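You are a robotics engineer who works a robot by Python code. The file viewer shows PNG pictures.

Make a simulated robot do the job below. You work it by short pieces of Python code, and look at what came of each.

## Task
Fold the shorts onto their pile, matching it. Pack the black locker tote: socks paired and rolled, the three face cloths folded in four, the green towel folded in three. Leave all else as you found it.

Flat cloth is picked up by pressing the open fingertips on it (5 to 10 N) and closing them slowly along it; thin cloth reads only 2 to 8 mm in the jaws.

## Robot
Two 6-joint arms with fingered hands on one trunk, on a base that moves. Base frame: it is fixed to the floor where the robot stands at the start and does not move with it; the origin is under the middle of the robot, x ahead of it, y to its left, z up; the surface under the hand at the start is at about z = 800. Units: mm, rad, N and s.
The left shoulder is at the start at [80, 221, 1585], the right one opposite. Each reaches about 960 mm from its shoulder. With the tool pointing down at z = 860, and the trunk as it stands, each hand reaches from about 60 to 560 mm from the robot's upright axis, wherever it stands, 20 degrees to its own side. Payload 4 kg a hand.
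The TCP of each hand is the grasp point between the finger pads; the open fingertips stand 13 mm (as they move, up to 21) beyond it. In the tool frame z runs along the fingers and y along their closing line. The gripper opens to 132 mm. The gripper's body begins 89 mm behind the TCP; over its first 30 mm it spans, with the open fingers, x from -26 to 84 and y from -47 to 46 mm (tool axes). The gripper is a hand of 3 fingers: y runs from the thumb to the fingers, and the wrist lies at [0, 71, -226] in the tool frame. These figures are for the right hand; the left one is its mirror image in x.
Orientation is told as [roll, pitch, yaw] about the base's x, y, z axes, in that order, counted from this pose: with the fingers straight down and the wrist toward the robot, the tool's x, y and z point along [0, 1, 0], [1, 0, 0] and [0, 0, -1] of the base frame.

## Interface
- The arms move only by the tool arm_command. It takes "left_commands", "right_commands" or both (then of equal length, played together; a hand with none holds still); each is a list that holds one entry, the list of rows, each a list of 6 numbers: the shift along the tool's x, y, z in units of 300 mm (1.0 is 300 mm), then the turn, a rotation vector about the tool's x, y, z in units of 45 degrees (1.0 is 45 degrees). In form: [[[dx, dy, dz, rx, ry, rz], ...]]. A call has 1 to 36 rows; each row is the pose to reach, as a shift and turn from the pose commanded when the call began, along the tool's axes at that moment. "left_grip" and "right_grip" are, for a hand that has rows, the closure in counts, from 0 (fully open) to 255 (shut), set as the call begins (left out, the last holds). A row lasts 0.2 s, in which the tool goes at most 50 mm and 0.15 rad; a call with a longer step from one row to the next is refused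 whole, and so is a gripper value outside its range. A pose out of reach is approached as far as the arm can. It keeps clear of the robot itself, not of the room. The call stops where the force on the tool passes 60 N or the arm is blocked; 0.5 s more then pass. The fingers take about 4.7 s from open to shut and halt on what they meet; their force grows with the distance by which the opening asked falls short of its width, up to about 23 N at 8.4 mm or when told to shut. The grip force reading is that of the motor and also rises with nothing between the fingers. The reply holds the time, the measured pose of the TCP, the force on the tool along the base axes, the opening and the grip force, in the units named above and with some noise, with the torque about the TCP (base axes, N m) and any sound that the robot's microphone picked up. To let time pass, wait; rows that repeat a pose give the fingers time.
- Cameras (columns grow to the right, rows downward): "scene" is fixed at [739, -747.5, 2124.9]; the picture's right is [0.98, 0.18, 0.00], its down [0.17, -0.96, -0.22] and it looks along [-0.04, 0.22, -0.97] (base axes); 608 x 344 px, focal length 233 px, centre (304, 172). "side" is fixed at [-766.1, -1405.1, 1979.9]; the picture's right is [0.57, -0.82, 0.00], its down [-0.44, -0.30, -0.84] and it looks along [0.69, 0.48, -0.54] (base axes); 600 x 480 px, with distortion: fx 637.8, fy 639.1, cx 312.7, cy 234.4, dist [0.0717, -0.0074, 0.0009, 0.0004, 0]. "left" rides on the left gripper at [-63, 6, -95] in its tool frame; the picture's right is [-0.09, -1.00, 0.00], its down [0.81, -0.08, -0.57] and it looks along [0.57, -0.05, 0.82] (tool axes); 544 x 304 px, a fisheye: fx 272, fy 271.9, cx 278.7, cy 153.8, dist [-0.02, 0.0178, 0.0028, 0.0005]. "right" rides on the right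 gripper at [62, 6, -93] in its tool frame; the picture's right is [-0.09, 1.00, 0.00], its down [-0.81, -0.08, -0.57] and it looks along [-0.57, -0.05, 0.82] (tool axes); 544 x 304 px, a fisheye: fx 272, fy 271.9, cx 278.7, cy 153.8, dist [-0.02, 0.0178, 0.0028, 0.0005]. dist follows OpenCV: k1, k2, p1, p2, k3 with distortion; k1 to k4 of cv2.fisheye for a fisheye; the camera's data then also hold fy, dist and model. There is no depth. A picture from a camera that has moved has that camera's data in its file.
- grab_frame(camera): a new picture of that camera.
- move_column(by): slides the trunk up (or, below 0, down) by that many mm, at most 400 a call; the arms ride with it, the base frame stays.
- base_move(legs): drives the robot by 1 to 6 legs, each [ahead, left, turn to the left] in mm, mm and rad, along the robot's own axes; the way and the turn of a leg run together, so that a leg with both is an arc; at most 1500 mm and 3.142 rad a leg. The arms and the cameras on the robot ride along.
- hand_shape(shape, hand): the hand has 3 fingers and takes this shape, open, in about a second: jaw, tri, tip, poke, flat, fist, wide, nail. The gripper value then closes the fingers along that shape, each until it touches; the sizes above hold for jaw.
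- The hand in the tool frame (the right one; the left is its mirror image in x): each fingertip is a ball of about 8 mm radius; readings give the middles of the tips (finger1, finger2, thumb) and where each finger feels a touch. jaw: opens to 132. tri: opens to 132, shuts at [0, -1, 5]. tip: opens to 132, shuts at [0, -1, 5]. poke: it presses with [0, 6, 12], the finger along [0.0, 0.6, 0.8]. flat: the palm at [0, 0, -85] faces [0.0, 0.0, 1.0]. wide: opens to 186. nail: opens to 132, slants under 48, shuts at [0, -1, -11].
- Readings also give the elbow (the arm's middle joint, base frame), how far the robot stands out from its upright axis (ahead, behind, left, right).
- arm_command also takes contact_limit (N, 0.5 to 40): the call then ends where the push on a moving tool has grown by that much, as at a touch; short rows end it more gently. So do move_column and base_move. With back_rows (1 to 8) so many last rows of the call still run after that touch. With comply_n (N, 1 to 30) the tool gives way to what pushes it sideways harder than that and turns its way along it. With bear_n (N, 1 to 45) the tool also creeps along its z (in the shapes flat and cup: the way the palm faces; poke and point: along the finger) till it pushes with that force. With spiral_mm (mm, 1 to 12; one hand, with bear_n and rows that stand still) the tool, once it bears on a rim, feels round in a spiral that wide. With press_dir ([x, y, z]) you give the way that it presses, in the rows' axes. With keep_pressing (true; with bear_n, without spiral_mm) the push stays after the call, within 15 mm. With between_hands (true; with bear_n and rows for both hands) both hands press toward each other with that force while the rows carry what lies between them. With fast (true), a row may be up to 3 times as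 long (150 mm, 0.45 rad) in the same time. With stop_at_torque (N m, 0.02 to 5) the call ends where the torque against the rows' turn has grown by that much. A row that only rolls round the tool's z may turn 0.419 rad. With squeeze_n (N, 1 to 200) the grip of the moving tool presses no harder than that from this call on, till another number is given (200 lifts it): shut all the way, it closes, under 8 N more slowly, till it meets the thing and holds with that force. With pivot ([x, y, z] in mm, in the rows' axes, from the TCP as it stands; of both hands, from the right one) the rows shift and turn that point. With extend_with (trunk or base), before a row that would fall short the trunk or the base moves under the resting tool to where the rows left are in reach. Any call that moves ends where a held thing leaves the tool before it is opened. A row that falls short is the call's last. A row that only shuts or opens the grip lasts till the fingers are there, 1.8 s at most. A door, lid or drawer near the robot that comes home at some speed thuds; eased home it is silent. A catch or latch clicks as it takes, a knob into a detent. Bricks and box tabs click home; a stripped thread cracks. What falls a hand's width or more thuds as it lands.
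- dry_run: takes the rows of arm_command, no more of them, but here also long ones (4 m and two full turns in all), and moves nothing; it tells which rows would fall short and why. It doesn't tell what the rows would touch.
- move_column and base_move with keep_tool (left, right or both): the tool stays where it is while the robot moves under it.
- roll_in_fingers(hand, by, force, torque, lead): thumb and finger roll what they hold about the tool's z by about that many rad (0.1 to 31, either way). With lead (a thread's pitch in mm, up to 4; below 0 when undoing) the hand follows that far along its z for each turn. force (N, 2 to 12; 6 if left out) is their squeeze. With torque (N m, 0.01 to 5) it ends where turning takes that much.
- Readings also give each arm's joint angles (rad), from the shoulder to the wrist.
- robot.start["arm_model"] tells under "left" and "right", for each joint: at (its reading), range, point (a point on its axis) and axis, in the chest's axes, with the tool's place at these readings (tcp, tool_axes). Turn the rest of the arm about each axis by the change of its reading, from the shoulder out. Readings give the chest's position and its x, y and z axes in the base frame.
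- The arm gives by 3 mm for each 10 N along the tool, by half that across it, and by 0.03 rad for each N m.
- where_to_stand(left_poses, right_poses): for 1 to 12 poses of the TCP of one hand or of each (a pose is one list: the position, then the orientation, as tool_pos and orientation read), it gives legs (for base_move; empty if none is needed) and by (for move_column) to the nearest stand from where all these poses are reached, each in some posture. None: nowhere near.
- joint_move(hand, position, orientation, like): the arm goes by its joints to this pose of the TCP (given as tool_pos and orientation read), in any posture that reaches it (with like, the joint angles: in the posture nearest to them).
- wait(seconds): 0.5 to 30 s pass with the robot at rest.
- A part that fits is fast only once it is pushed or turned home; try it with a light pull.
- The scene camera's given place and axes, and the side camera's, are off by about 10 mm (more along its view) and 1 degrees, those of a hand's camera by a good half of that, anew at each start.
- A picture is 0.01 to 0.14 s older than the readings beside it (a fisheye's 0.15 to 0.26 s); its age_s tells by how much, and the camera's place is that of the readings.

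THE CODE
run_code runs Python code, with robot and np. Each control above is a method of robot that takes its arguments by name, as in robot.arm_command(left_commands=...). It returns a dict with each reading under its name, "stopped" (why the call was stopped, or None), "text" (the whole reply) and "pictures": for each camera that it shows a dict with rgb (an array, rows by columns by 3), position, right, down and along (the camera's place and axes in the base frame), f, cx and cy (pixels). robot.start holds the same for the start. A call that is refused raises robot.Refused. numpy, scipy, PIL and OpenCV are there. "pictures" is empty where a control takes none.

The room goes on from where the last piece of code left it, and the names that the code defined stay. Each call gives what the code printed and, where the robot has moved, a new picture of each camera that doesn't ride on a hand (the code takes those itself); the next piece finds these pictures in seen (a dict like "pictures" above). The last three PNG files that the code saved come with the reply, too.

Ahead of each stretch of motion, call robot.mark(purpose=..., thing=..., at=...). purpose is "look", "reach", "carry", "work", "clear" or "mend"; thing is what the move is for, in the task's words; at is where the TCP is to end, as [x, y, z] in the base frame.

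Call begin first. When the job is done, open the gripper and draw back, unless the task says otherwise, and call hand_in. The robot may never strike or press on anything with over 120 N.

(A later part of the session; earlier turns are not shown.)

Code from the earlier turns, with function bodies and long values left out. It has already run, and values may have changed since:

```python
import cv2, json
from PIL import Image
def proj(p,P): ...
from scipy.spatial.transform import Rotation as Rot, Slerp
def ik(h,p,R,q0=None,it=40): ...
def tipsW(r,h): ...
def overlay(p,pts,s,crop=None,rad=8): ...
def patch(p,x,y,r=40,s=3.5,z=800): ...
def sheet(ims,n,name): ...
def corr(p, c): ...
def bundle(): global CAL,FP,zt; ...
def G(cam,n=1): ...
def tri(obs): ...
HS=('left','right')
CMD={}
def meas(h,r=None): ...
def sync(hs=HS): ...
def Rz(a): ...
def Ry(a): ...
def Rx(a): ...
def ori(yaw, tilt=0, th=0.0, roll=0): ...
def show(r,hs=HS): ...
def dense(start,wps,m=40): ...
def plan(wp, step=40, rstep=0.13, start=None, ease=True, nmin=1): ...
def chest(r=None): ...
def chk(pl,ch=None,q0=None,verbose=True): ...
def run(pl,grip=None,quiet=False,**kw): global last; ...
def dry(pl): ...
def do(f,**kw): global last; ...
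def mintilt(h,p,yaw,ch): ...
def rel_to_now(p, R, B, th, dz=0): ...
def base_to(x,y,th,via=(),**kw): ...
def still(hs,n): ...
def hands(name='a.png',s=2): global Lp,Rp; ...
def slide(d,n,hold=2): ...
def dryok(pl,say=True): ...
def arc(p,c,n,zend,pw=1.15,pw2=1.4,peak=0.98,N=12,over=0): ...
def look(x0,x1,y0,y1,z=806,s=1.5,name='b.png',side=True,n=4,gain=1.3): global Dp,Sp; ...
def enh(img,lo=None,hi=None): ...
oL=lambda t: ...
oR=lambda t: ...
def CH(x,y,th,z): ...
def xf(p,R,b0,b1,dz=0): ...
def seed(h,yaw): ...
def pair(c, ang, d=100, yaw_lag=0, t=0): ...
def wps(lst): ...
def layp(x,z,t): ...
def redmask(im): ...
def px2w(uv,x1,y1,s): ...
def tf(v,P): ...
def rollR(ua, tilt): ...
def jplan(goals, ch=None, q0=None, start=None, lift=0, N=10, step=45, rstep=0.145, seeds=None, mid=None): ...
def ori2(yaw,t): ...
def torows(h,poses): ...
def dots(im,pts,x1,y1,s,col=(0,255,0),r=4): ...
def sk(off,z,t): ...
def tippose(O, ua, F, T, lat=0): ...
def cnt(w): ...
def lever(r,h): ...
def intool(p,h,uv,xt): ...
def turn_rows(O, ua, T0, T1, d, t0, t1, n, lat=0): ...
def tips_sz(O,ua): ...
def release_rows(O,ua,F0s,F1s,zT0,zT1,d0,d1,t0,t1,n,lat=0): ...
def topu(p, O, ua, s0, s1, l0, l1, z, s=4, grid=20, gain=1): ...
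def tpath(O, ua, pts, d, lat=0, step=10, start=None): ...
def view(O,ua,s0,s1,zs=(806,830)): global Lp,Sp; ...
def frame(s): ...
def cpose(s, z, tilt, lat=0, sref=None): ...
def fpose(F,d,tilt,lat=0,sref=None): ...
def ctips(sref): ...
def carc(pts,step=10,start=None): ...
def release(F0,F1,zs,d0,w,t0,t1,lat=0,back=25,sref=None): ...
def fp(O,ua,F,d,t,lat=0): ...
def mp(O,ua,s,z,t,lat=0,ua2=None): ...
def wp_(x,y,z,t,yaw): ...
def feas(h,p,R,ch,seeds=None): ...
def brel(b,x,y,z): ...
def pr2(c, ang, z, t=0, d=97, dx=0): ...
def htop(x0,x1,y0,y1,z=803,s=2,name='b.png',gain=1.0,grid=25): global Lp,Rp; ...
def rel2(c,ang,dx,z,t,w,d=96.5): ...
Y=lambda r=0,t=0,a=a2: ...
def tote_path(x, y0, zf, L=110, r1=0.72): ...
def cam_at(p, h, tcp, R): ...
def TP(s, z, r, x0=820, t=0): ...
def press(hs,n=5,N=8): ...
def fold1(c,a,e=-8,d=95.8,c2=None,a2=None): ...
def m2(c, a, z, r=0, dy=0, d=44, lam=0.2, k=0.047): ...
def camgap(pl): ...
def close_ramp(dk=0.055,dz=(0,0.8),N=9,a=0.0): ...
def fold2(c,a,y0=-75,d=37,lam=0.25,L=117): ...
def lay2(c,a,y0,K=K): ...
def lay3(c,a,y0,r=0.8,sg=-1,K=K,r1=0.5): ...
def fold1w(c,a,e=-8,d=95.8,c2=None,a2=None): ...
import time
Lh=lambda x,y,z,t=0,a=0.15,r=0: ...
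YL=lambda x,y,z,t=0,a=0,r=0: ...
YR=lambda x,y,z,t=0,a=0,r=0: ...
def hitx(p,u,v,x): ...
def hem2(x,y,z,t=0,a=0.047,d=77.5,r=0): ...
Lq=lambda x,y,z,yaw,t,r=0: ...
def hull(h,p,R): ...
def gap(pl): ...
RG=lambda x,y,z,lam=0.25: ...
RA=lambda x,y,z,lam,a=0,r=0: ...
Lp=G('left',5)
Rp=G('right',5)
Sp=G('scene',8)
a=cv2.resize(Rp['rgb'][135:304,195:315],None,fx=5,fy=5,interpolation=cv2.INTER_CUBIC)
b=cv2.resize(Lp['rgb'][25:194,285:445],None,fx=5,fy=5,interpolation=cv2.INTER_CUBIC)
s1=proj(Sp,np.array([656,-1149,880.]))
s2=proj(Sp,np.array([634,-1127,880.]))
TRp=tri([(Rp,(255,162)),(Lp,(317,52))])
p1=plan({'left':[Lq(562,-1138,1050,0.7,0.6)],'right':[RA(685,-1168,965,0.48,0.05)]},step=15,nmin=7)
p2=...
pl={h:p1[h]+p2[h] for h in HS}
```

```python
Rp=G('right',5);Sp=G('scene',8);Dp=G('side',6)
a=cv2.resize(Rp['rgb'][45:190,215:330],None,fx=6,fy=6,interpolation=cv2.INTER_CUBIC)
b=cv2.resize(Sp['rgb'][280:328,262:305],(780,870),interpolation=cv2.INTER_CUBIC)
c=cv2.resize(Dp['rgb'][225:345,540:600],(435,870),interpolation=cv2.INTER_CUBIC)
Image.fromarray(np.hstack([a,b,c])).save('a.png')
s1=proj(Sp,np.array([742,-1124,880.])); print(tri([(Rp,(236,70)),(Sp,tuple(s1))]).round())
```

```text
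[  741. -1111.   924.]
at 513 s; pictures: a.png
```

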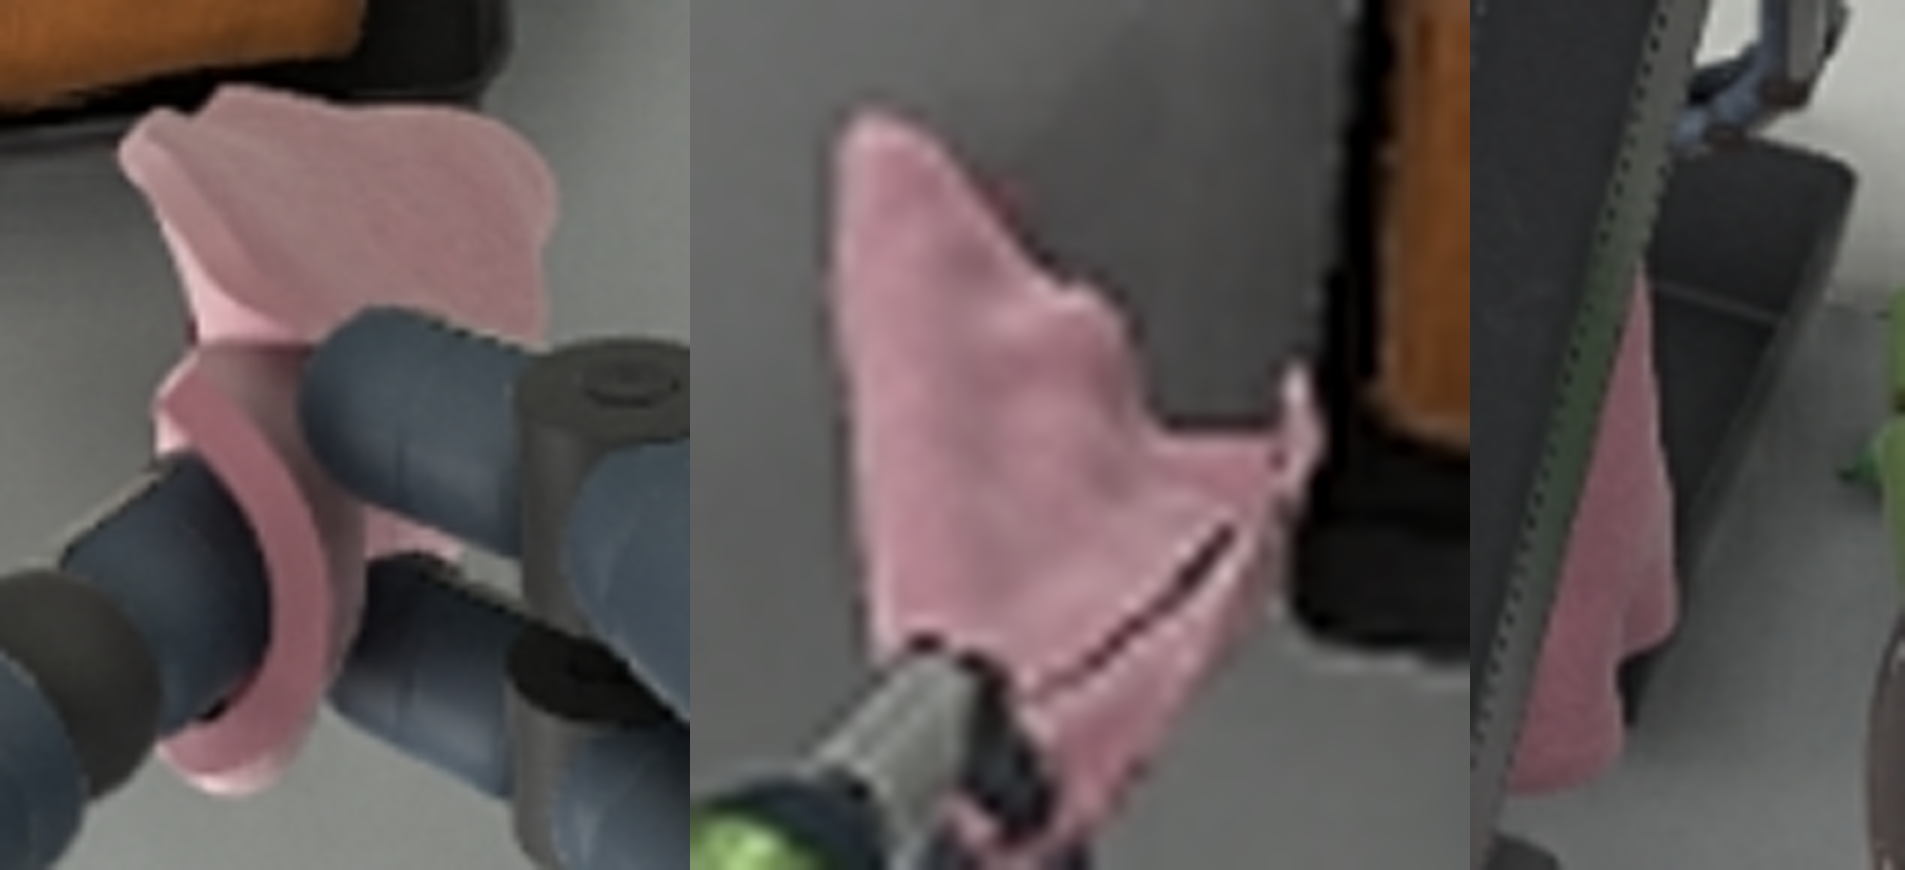

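```python
LA=lambda x,y,z,lam,a=0,r=0:(np.array([x,y,z],float),ori(np.pi/2,-lam,a,r))
for xr,tr in ((600,0.2),(610,0.25),(620,0.3)):
    print(xr,feas('right',*RA(xr,-1180,1112,-tr,0.05),chest())[0])
W={'left':[LA(590,-1005,945,-0.15,-0.05),LA(665,-1030,925,0.25,0),LA(705,-1115,900,0.55,0.05)],'right':[RA(665,-1168,1116,-0.3,0.05),RA(630,-1175,1114,-0.25,0.05),RA(605,-1180,1112,-0.22,0.05)]}
pl=plan(W,step=30); chk(pl); print(gap(pl)); print(dryok(pl))
```

```text
600 (0.0, -0.02, 2)
610 (0.0, -0.02, 2)
620 (0.0, -0.03, 2)
left n 11 maxerr [0.02 0.  ] bad [] margins [1.26 0.44 0.36 2.03 0.29 0.95] maxdq 0.26 wrist xmax 819.0 elbow zmin 1158.0 min|q5| 0.96
right n 11 maxerr [0.01 0.  ] bad [] margins [1.44 0.77 0.02 2.32 0.36 0.9 ] maxdq 0.02 wrist xmax 619.0 elbow zmin 1160.0 min|q5| 1.6
arms apart min 216 at 10
[107. 100.  94.  88.  89.  84.  82.  92. 109. 129. 140.]
True
at 515 s; pictures: scene, side
```

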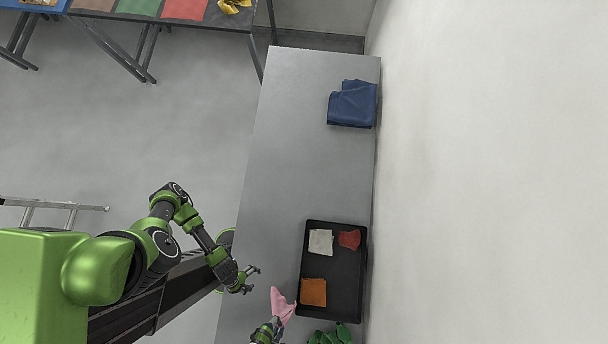

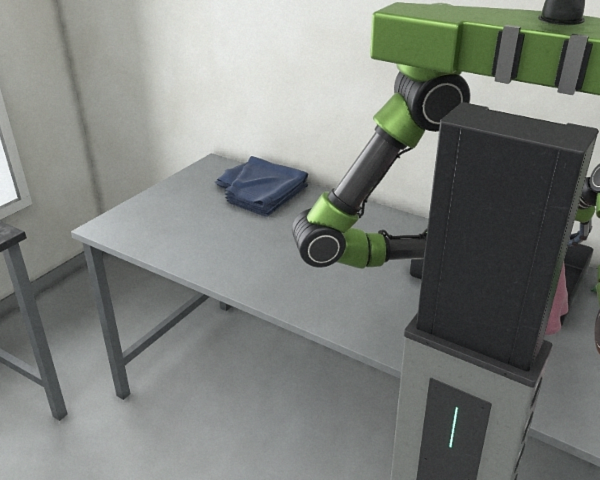

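```python
robot.mark(purpose='mend',thing='pink face cloth',at=[705,-1095,905])
W={'left':[LA(590,-990,945,-0.15,-0.05),LA(668,-1010,928,0.25,0),LA(708,-1095,905,0.55,0.05)],'right':[RA(660,-1156,1116,-0.3,0.05),RA(620,-1152,1114,-0.22,0.05),RA(595,-1150,1112,-0.18,0.05)]}
pl=plan(W,step=30); chk(pl); print(gap(pl))
if dryok(pl):
    run(pl); time.sleep(1.0); hands('a.png',2); look(480,800,-1300,-980,z=880,s=2.5,side=False)
```

```text
left n 11 maxerr [0.03 0.  ] bad [] margins [1.26 0.43 0.36 2.04 0.25 0.96] maxdq 0.27 wrist xmax 822.0 elbow zmin 1159.0 min|q5| 0.95
right n 11 maxerr [0.01 0.  ] bad [] margins [1.31 0.82 0.05 2.34 0.37 0.77] maxdq 0.03 wrist xmax 618.0 elbow zmin 1160.0 min|q5| 1.6
arms apart min 199 at 10
[108. 102.  99.  90.  89.  82.  81.  96. 117. 139. 149.]
t 518.3 stopped None base [298.3, -1129.7, 0.048] chest z 1534.8
  left [706.4, -1095.2, 904.8] [0.548, -0.002, 1.621] F [-0.9, 1.8, 1.4] w 50.4 gf 0.2 tips [[-11.7, 32.7, 5.2], [12.4, 32.8, 4.8], [0.6, -34.0, 4.1]]
  right [595.7, -1148.8, 1112.2] [0.176, -0.002, -1.524] F [0.7, 0.4, -1.4] w 0.0 gf 23.4 tips [[12.0, 6.8, 6.1], [-12.8, 4.9, 5.8], [-0.5, -7.8, 4.2]]
   left joints allow a turn about the tool's z of [0.698, -0.873]
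   right joints allow a turn about the tool's z of [0.698, -0.524]
at 521 s; pictures: scene, side, a.png, b.png
```

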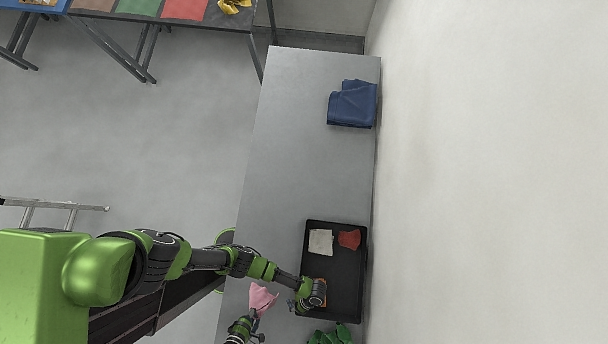

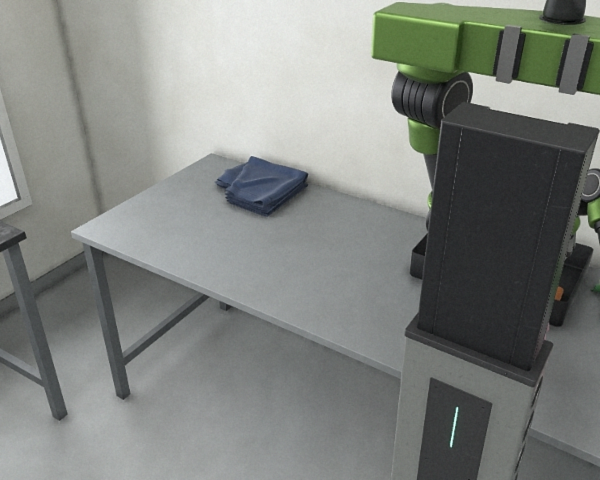

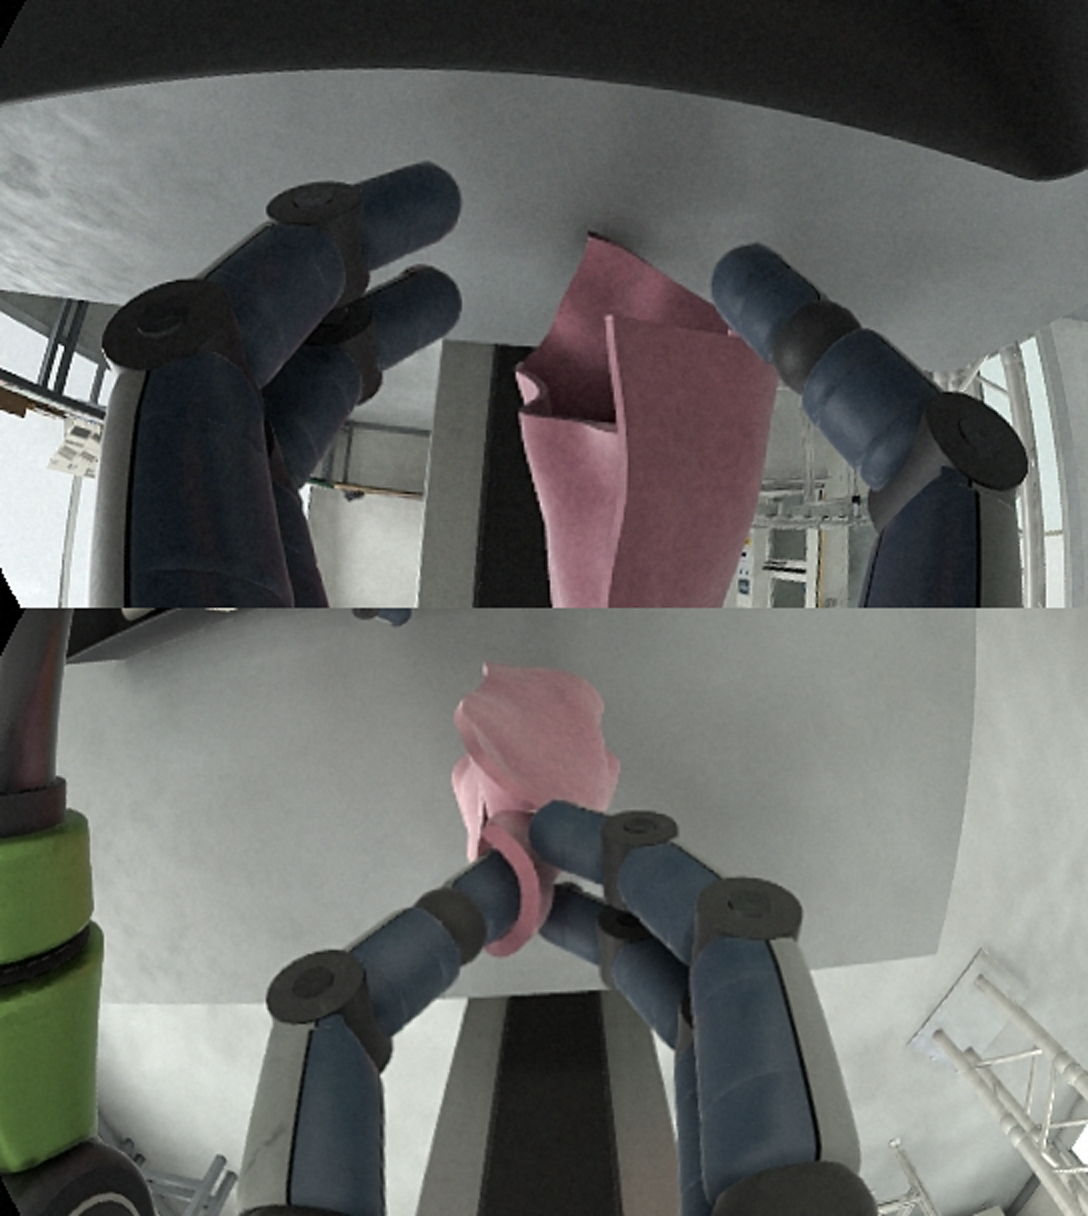

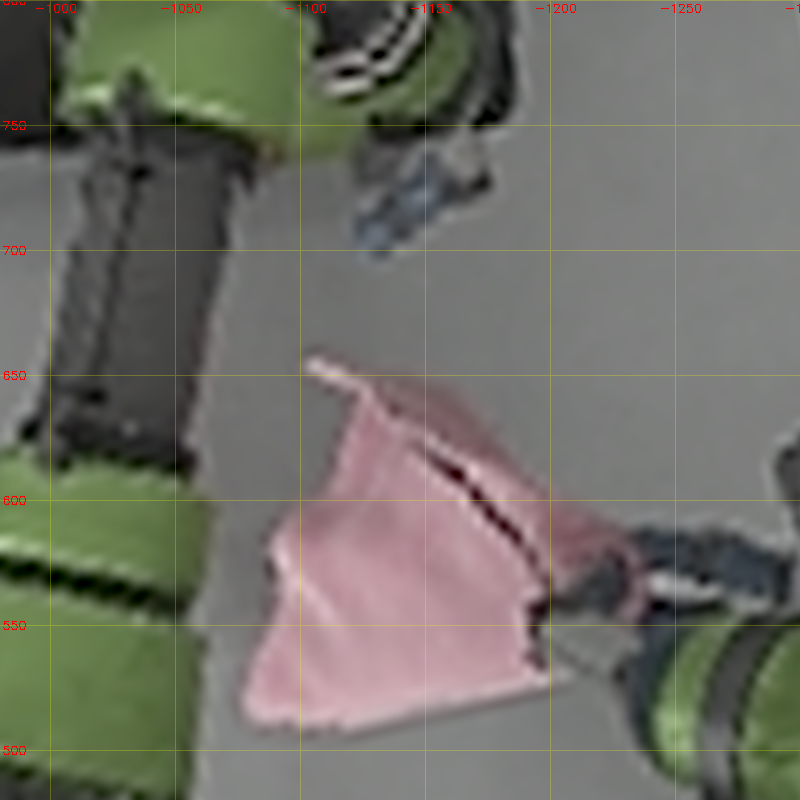

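```python
s1=proj(Sp,np.array([655,-1103,880.]))
LRp=tri([(Lp,(304,158)),(Rp,(242.5,28.5)),(Sp,tuple(s1))]); print(LRp.round(1),tri([(Lp,(304,158)),(Rp,(242.5,28.5))]).round(1))
# bottom edge and upper edge of the flap
def near_ray(p,uv,q,line):
    best=None
    for s in np.linspace(0,1,60):
        w=np.array(line[0])*(1-s)+np.array(line[1])*s; X=tri([(p,uv),(q,tuple(w))]); e=np.linalg.norm(proj(p,X)-uv)+np.linalg.norm(proj(q,X)-w)
        if best is None or e<best[0]: best=(e,X)
    return best[1].round(),round(best[0],1)
print('bottom',near_ray(Lp,(335,164),Rp,((243,29),(295,38))),near_ray(Lp,(360,167),Rp,((243,29),(295,38))))
print('up',near_ray(Lp,(312,225),Rp,((243,35),(228,52))),near_ray(Lp,(308,280),Rp,((243,35),(228,55))))
for yw in (0,0.3,0.55):
    for r in (-0.5,-0.8):
        print(yw,r,[(t,feas('left',np.array([650,-1118,900.]),Rz(yw)@ori(0,t,0,r),chest())[0]) for t in (0,0.2,0.4)])
```

```text
[  656.1 -1105.8   888.2] [  656.8 -1108.3   890.1]
bottom (array([  651., -1129.,   890.]), 0.3) (array([  647., -1147.,   889.]), 0.2)
up (array([  648., -1115.,   927.]), 1.9) (array([  644., -1115.,   959.]), 0.1)
0 -0.5 [(0, (16.4, -0.0, 4)), (0.2, (0.0, -0.14, 4)), (0.4, (0.0, -0.37, 4))]
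0 -0.8 [(0, (9.0, -0.0, 4)), (0.2, (0.0, -0.16, 4)), (0.4, (0.0, -0.38, 4))]
0.3 -0.5 [(0, (0.0, -0.13, 4)), (0.2, (0.0, -0.34, 4)), (0.4, (0.0, -0.59, 4))]
0.3 -0.8 [(0, (0.0, -0.18, 4)), (0.2, (0.0, -0.41, 4)), (0.4, (0.0, -0.69, 4))]
0.55 -0.5 [(0, (0.0, -0.32, 4)), (0.2, (0.0, -0.54, 4)), (0.4, (0.0, -0.72, 2))]
0.55 -0.8 [(0, (0.0, -0.4, 4)), (0.2, (0.0, -0.68, 4)), (0.4, (0.0, -0.71, 1))]
at 521 s; pictures: none, as the robot has not moved
```

```python
Rg=Rz(0.12)@ori(0,0.17,0,-0.7); g=np.array([653,-1121,902.]); pg=g-Rg[:,2]*4.5
print(pg.round(1),(np.array([[12,21,5],[-12,21,5],[0,-21,4]])@Rg.T+pg).round())
R0_=CMD['left'][1]; sl=Slerp([0,1],Rot.from_matrix([R0_,Rg]))
W={'left':[(np.array([692,-1062,920.]),sl(0.45).as_matrix()),(np.array([662,-1072,922.]),sl(0.88).as_matrix()),(pg+[0,18,8],Rg),(pg,Rg)]}
pl=plan(W,step=18); chk(pl); print(gap({'left':pl['left'],'right':[CMD['right']]*len(pl['left'])}))
robot.mark(purpose='mend',thing='pink face cloth',at=list(pg))
if dryok(pl):
    run(pl,grip={'left':cnt(27)}); hands('a.png',2)
```

```text
[  651.9 -1118.3   905.4] [[  672. -1107.   897.]
 [  674. -1126.   912.]
 [  633. -1125.   900.]]
left n 17 maxerr [0. 0.] bad [] margins [1.58 0.97 0.86 2.02 0.07 1.01] maxdq 0.15 wrist xmax 817.0 elbow zmin 1158.0 min|q5| 1.69
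[141. 124. 108.  95.  86.  82.  84.  84.  79.  70.  67.  70.  66.  57.  54.  57.  60.]
t 524.5 stopped None base [298.3, -1129.7, 0.048] chest z 1534.8
  left [650.9, -1117.8, 904.9] [-0.71, -0.131, 0.23] F [-1.5, 1.3, 0.0] w 27.4 gf 0.1 tips [[-12.1, 21.0, 4.9], [12.5, 22.4, 5.7], [0.6, -23.0, 4.4]]
   left joints allow a turn about the tool's z of [3.142, -2.618]
at 525 s; pictures: scene, side, a.png
```

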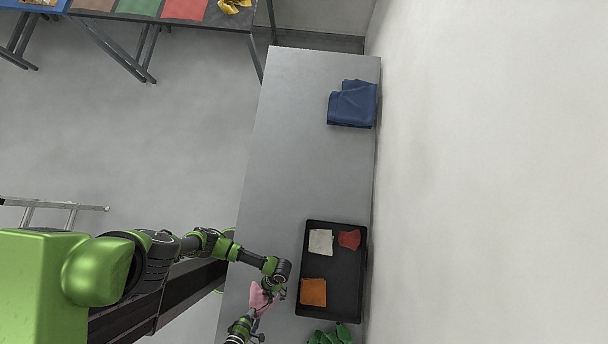

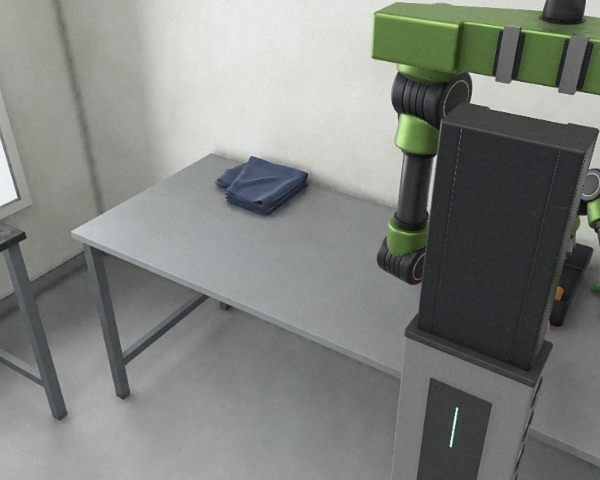

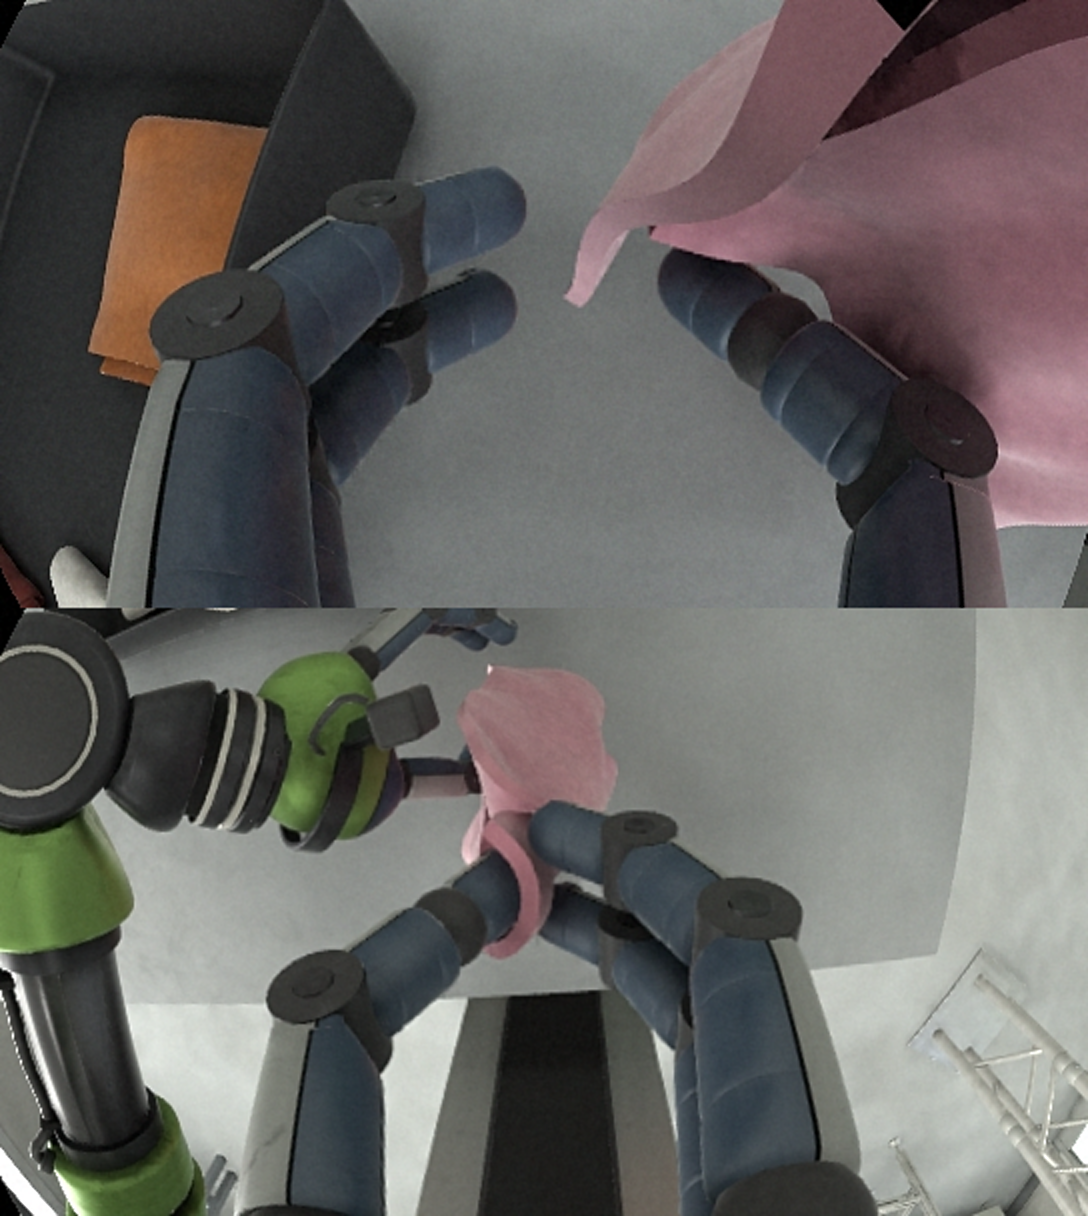

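```python
p,R=CMD['left']
run({'left':[(p+[0.5,-1,0],R),(p+[1,-2,0],R),(p+[1,-2,0],R),(p+[1,-2,0],R),(p+[1,-2,0],R),(p+[1,-2,0],R),(p+[1,-2,0],R)]},grip={'left':255}); hands('a.png',2)
```

```text
t 529.3 stopped None base [298.3, -1129.7, 0.048] chest z 1534.8
  left [651.9, -1119.9, 904.3] [-0.71, -0.131, 0.23] F [-1.6, 0.8, -0.1] w 0.0 gf 22.6 tips [[-12.5, 6.0, 6.1], [12.4, 3.4, 5.3], [-0.3, -6.9, 4.6]]
   left_mean force [-1.51, 0.97, -0.12]
   right_mean force [0.61, 0.29, -1.33]
   left joints allow a turn about the tool's z of [3.142, -2.618]
at 529 s; pictures: scene, side, a.png
```

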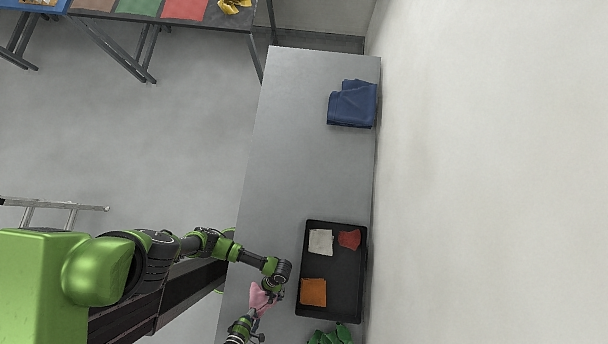

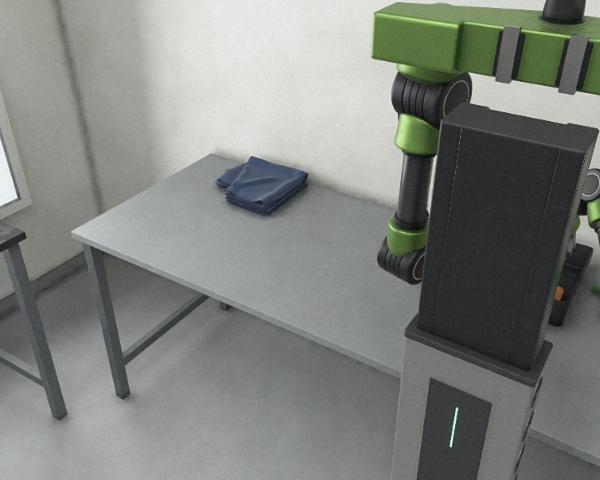

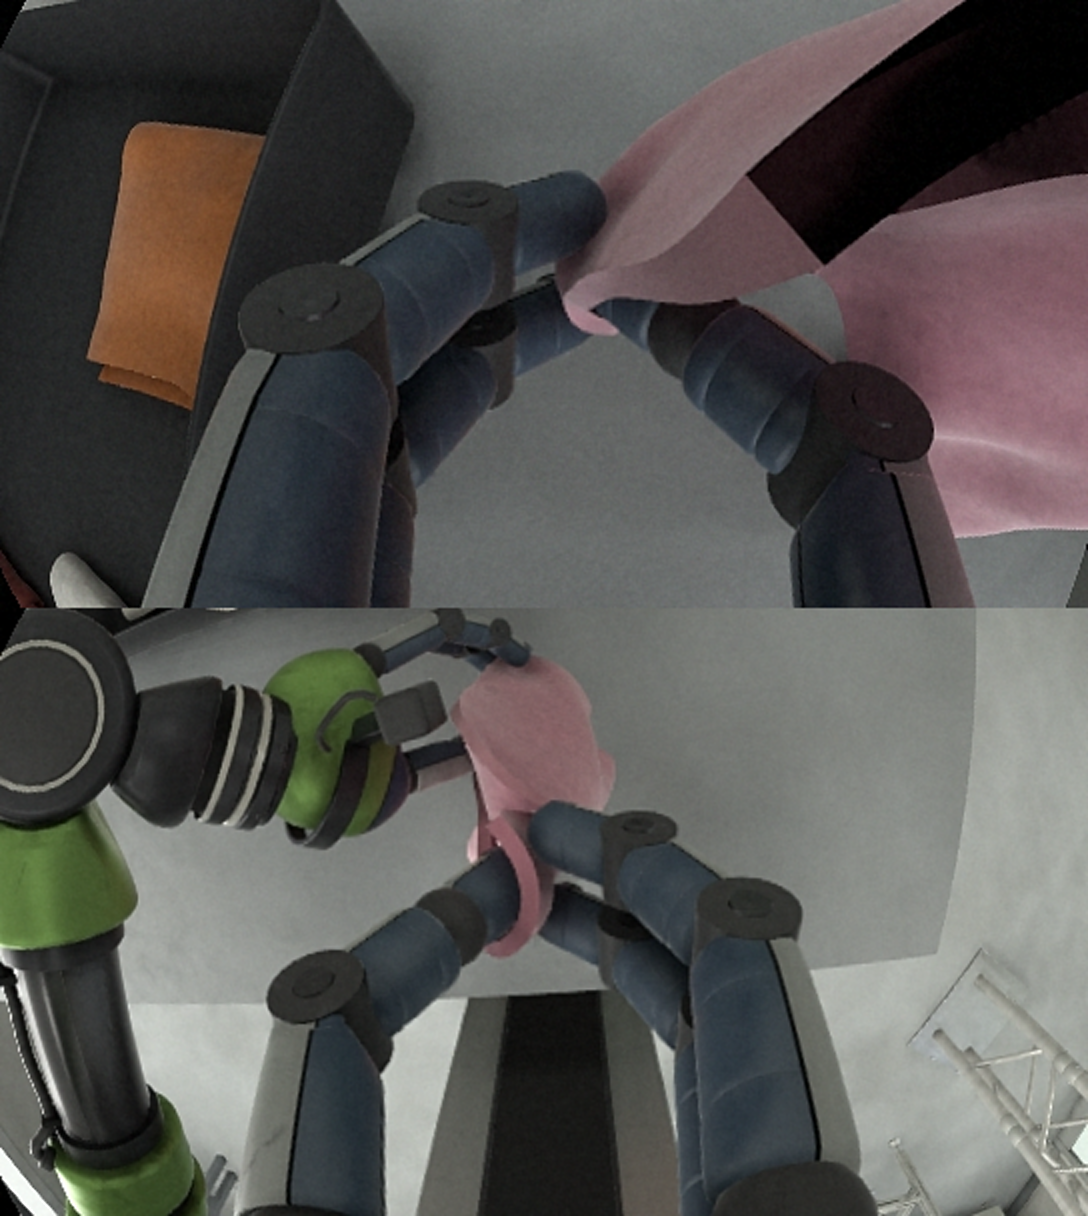

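```python
def two(x,y,z,t,d=105,yr=-0.5,rl=0.1,rr=0.35,a=0.047,tr=None):
    u=np.array([-np.sin(a),np.cos(a),0]); c=np.array([x,y,z],float); RL=ori(0,t,a,rl); RR=ori(yr,t if tr is None else tr,a,rr)
    return {'left':(c+u*d-RL[:,2]*5,RL),'right':(c-u*d-RR[:,2]*5,RR)}
robot.mark(purpose='mend',thing='pink face cloth',at=[660,-1115,1062])
E=two(662,-1115,1056,0.78)
def mixp(A,B,s,dp=(0,0,0)):
    return (A[0]*(1-s)+B[0]*s+np.array(dp,float),Slerp([0,1],Rot.from_matrix([A[1],B[1]]))(s).as_matrix())
m1={'left':mixp(CMD['left'],E['left'],0.33,(8,22,-10)),'right':mixp(CMD['right'],E['right'],0.33,(0,-5,5))}
m2_={'left':mixp(CMD['left'],E['left'],0.66,(6,18,-10)),'right':mixp(CMD['right'],E['right'],0.66,(0,-6,5))}
pl=plan(wps([m1,m2_,E]),step=22,rstep=0.11); chk(pl); print(gap(pl))
tipd=lambda pl:np.round([np.linalg.norm(a[0]+5*a[1][:,2]-b[0]-5*b[1][:,2]) for a,b in zip(pl['left'],pl['right'])])
print(tipd(pl))
if dryok(pl) and gap(pl).min()>12 and tipd(pl).max()<217:
    run(pl); time.sleep(1.0); hands('a.png',2); look(500,800,-1330,-940,z=900,s=2.2,side=False)
```

```text
left n 12 maxerr [0. 0.] bad [] margins [1.2  0.78 0.23 2.11 0.05 2.4 ] maxdq 0.1 wrist xmax 663.0 elbow zmin 1159.0 min|q5| 1.81
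right n 12 maxerr [0. 0.] bad [] margins [1.32 0.59 0.04 2.21 0.38 0.83] maxdq 0.17 wrist xmax 557.0 elbow zmin 1169.0 min|q5| 1.58
arms apart min 215 at 7
[55. 47. 46. 49. 50. 51. 51. 53. 58. 65. 74. 76.]
[211. 205. 200. 196. 194. 192. 192. 193. 196. 200. 206. 210.]
t 532.6 stopped None base [298.3, -1129.7, 0.048] chest z 1534.8
  left [652.0, -1010.6, 1059.4] [0.138, -0.775, -0.052] F [-0.9, -2.9, -3.5] w 0.0 gf 23.1 tips [[-12.5, 6.0, 6.1], [11.7, 2.7, 5.0], [-0.9, -5.1, 4.2]]
  right [663.6, -1220.1, 1059.9] [0.742, -0.428, -0.768] F [-0.1, 0.6, -1.4] w 0.0 gf 23.2 tips [[11.8, 6.9, 5.9], [-11.6, 4.3, 6.3], [-0.5, -7.8, 4.2]]
   left joints allow a turn about the tool's z of [0.175, -2.094]
   right joints allow a turn about the tool's z of [1.92, -4.014]
at 535 s; pictures: scene, side, a.png, b.png
```

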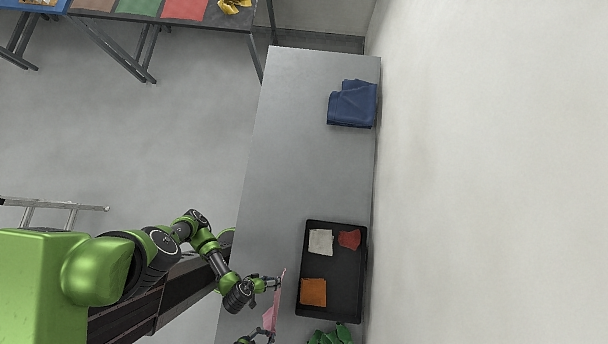

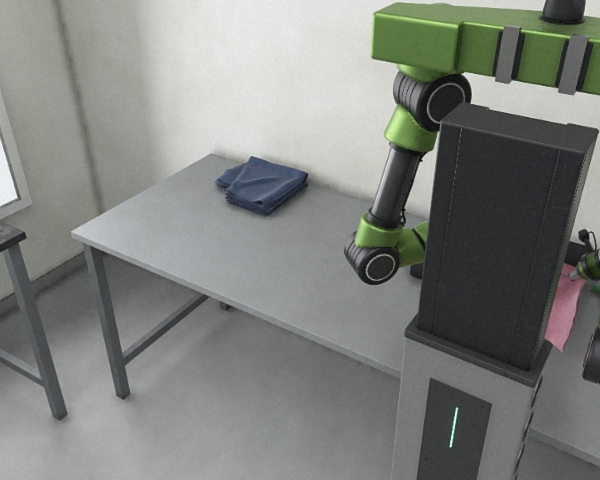

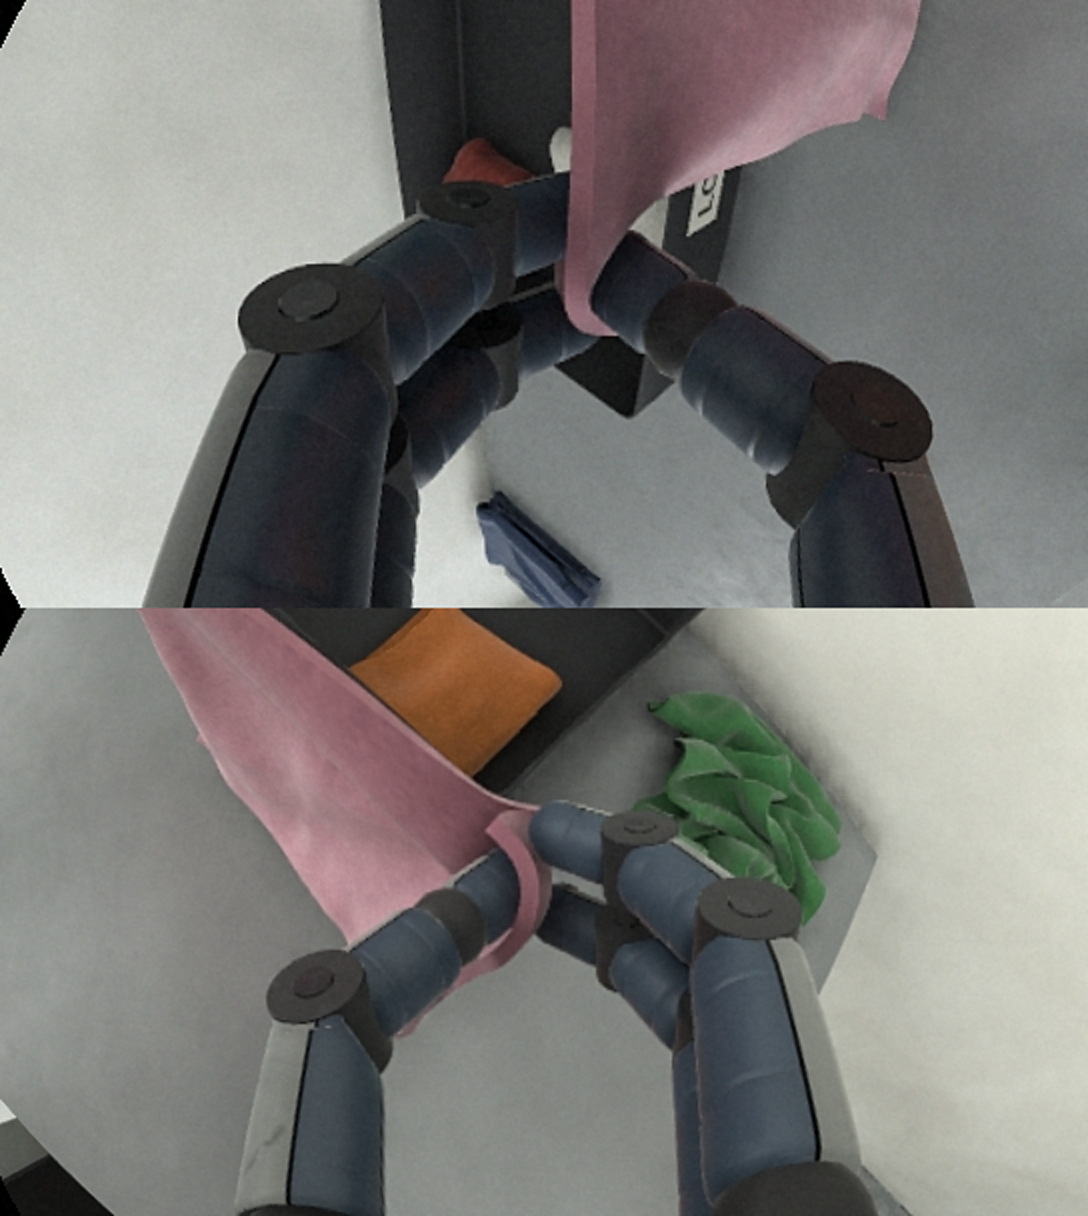

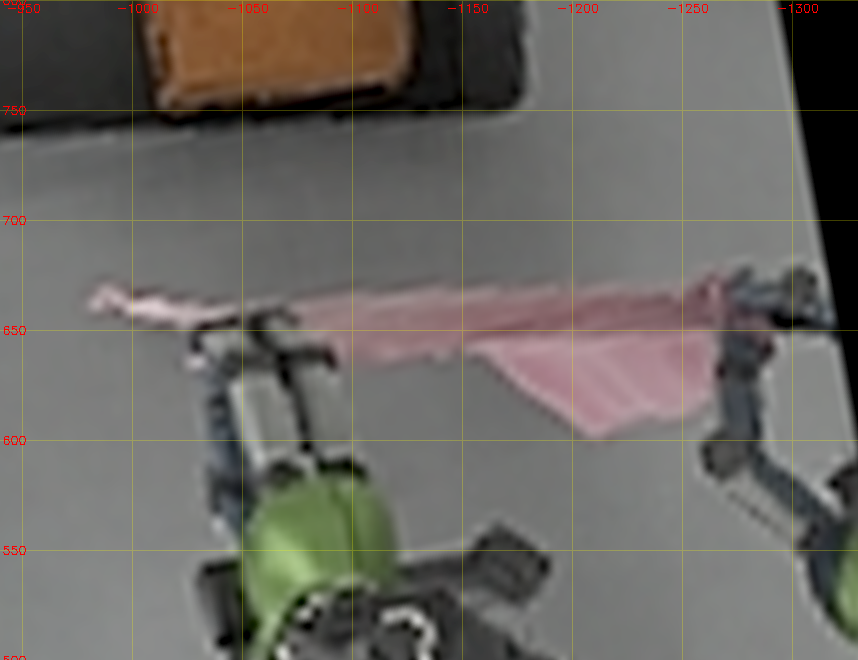

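```python
robot.mark(purpose='work',thing='pink face cloth',at=[530,-1120,925])
U=[two(690,-1114,1058,0.8,d=107,yr=0.1,rr=0.4)]
D=[two(650,-1116,1036,0.78,d=107,yr=0.1,rr=0.35),two(590,-1119,988,0.66,d=107,yr=0.1,rr=0.25,rl=0.05),two(533,-1121,925,0.5,d=107,yr=0.05,rr=0.15,rl=0.0)]
p1=plan(wps(U),step=20,rstep=0.12); p2=plan(wps(D),step=18,start=U[-1])
chk(p1); print(gap(p1))
F2=[two(565,-1120,898,0.36,d=107,yr=0.05,rr=0.1,rl=0),two(610,-1118,862,0.2,d=107,yr=0.05,rr=0.05,rl=0),two(642,-1116,820,0.08,d=107,yr=0.05,rr=0.0,rl=0)]
p3=plan(wps(F2),step=18,start=D[-1]); al={h:p1[h]+p2[h]+p3[h] for h in HS}; chk(al); print(gap(al))
if dryok(al):
    run(p1); time.sleep(0.8); hands('a.png',2); look(500,800,-1330,-940,z=830,s=2.2,side=False)
```

```text
left n 6 maxerr [0.02 0.  ] bad [] margins [1.21 0.78 0.23 2.71 0.05 2.41] maxdq 0.01 wrist xmax 570.0 elbow zmin 1167.0 min|q5| 1.95
right n 6 maxerr [0. 0.] bad [] margins [1.7  0.6  0.2  2.24 0.28 2.5 ] maxdq 0.07 wrist xmax 582.0 elbow zmin 1181.0 min|q5| 1.6
arms apart min 230 at 0
[73. 67. 64. 63. 64. 64.]
left n 29 maxerr [0.02 0.  ] bad [] margins [1.07 0.56 0.23 2.65 0.04 2.2 ] maxdq 0.1 wrist xmax 689.0 elbow zmin 1158.0 min|q5| 1.7
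right n 29 maxerr [0.01 0.  ] bad [] margins [1.27 0.49 0.2  2.24 0.03 2.46] maxdq 0.11 wrist xmax 699.0 elbow zmin 1158.0 min|q5| 1.6
arms apart min 210 at 28
[73. 67. 64. 63. 64. 64. 63. 62. 61. 61. 61. 61. 61. 60. 60. 59. 59. 59. 58. 58. 56. 54. 53. 52. 50. 49. 47. 46. 45.]
t 536.7 stopped None base [298.3, -1129.7, 0.048] chest z 1534.8
  left [680.4, -1007.7, 1060.7] [0.148, -0.796, -0.061] F [-0.8, -5.2, -3.6] w 0.0 gf 22.8 tips [[-12.5, 6.0, 6.1], [11.7, 2.7, 5.0], [-0.9, -5.1, 4.2]]
  right [692.2, -1221.3, 1061.6] [0.466, -0.77, -0.22] F [-1.5, 2.4, -1.4] w 0.0 gf 23.1 tips [[11.8, 6.9, 5.9], [-11.6, 4.3, 6.3], [-0.5, -7.8, 4.2]]
   left joints allow a turn about the tool's z of [0.175, -2.094]
   right joints allow a turn about the tool's z of [2.618, -3.316]
at 539 s; pictures: scene, side, a.png, b.png
```

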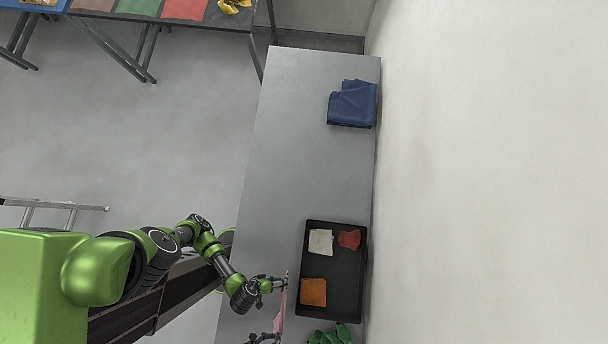

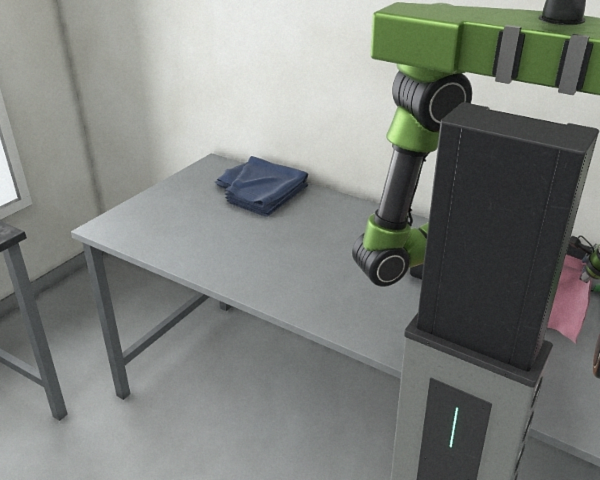

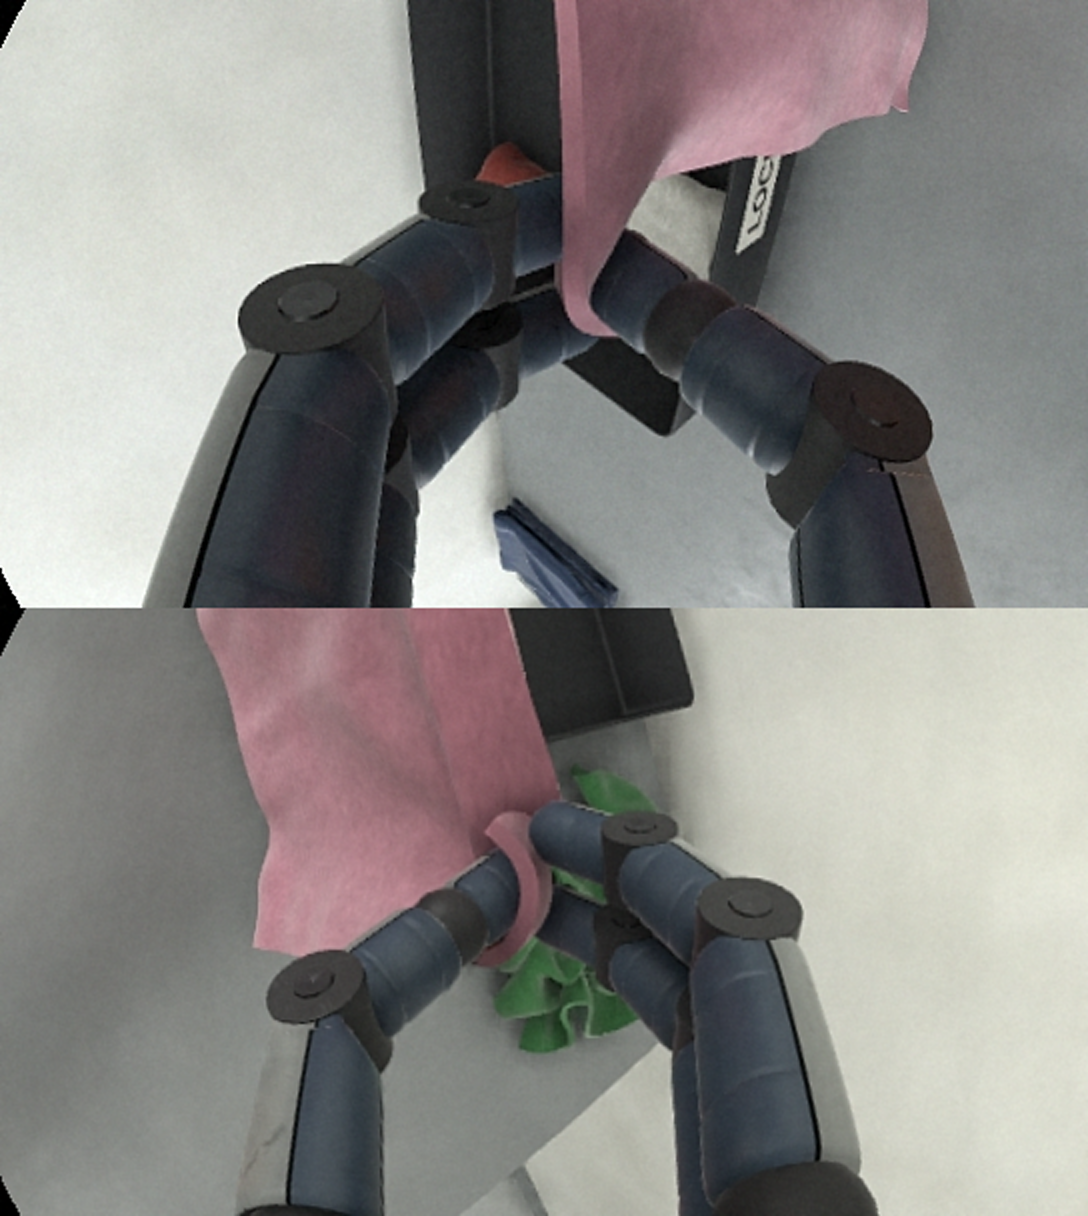

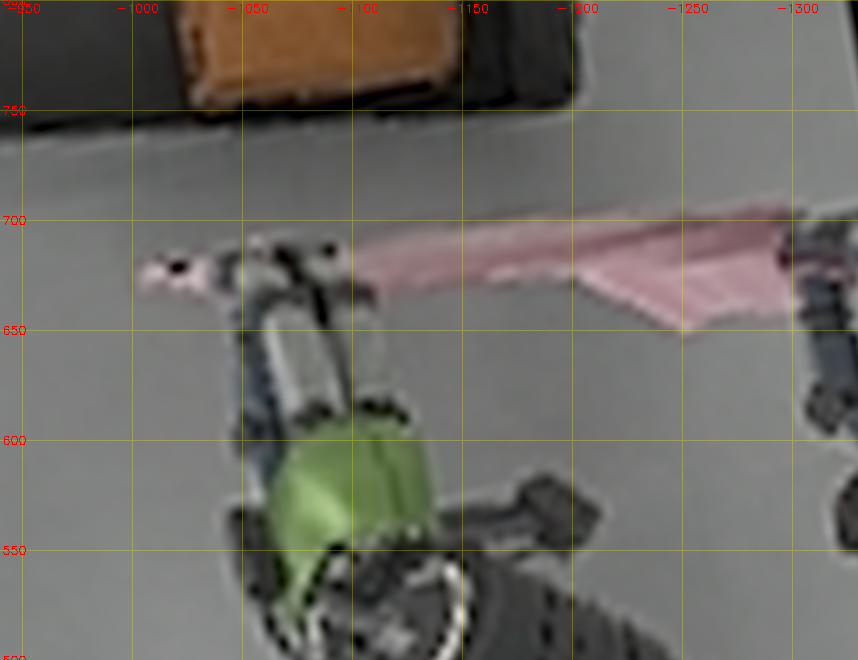

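```python
dd=105.3
D=[two(672,-1115,1044,0.8,d=dd,yr=0.1,rr=0.38),two(630,-1117,1022,0.76,d=dd,yr=0.1,rr=0.33),two(582,-1119,984,0.66,d=dd,yr=0.1,rr=0.25,rl=0.05),two(533,-1121,925,0.5,d=dd,yr=0.08,rr=0.15,rl=0.0)]
p2=plan(wps(D),step=18); chk(p2)
if dryok(p2):
    run(p2); hands('a.png',2); htop(480,720,-1290,-960,z=804,s=2.2); look(480,760,-1310,-940,z=804,s=2.2,side=False,name='c.png')
```

```text
left n 13 maxerr [0. 0.] bad [] margins [1.06 0.56 0.27 2.71 0.08 2.19] maxdq 0.04 wrist xmax 564.0 elbow zmin 1169.0 min|q5| 1.7
right n 13 maxerr [0. 0.] bad [] margins [1.24 0.48 0.21 2.56 0.31 2.45] maxdq 0.05 wrist xmax 576.0 elbow zmin 1184.0 min|q5| 1.59
arms apart min 226 at 12
t 544.7 stopped None base [298.3, -1129.7, 0.048] chest z 1534.8
  left [524.4, -1016.5, 928.8] [0.0, -0.508, 0.045] F [-0.6, -4.2, -2.4] w 0.0 gf 23.3 tips [[-12.5, 6.0, 6.1], [11.7, 2.7, 5.0], [-0.9, -5.1, 4.2]]
  right [536.7, -1225.8, 930.6] [0.126, -0.51, 0.056] F [0.1, 2.8, -0.3] w 0.0 gf 23.0 tips [[11.7, 5.6, 5.3], [-11.6, 4.3, 6.3], [0.7, -8.0, 4.4]]
   left joints allow a turn about the tool's z of [0.873, -1.571]
   right joints allow a turn about the tool's z of [1.92, -4.014]
at 546 s; pictures: scene, side, a.png, b.png, c.png
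```

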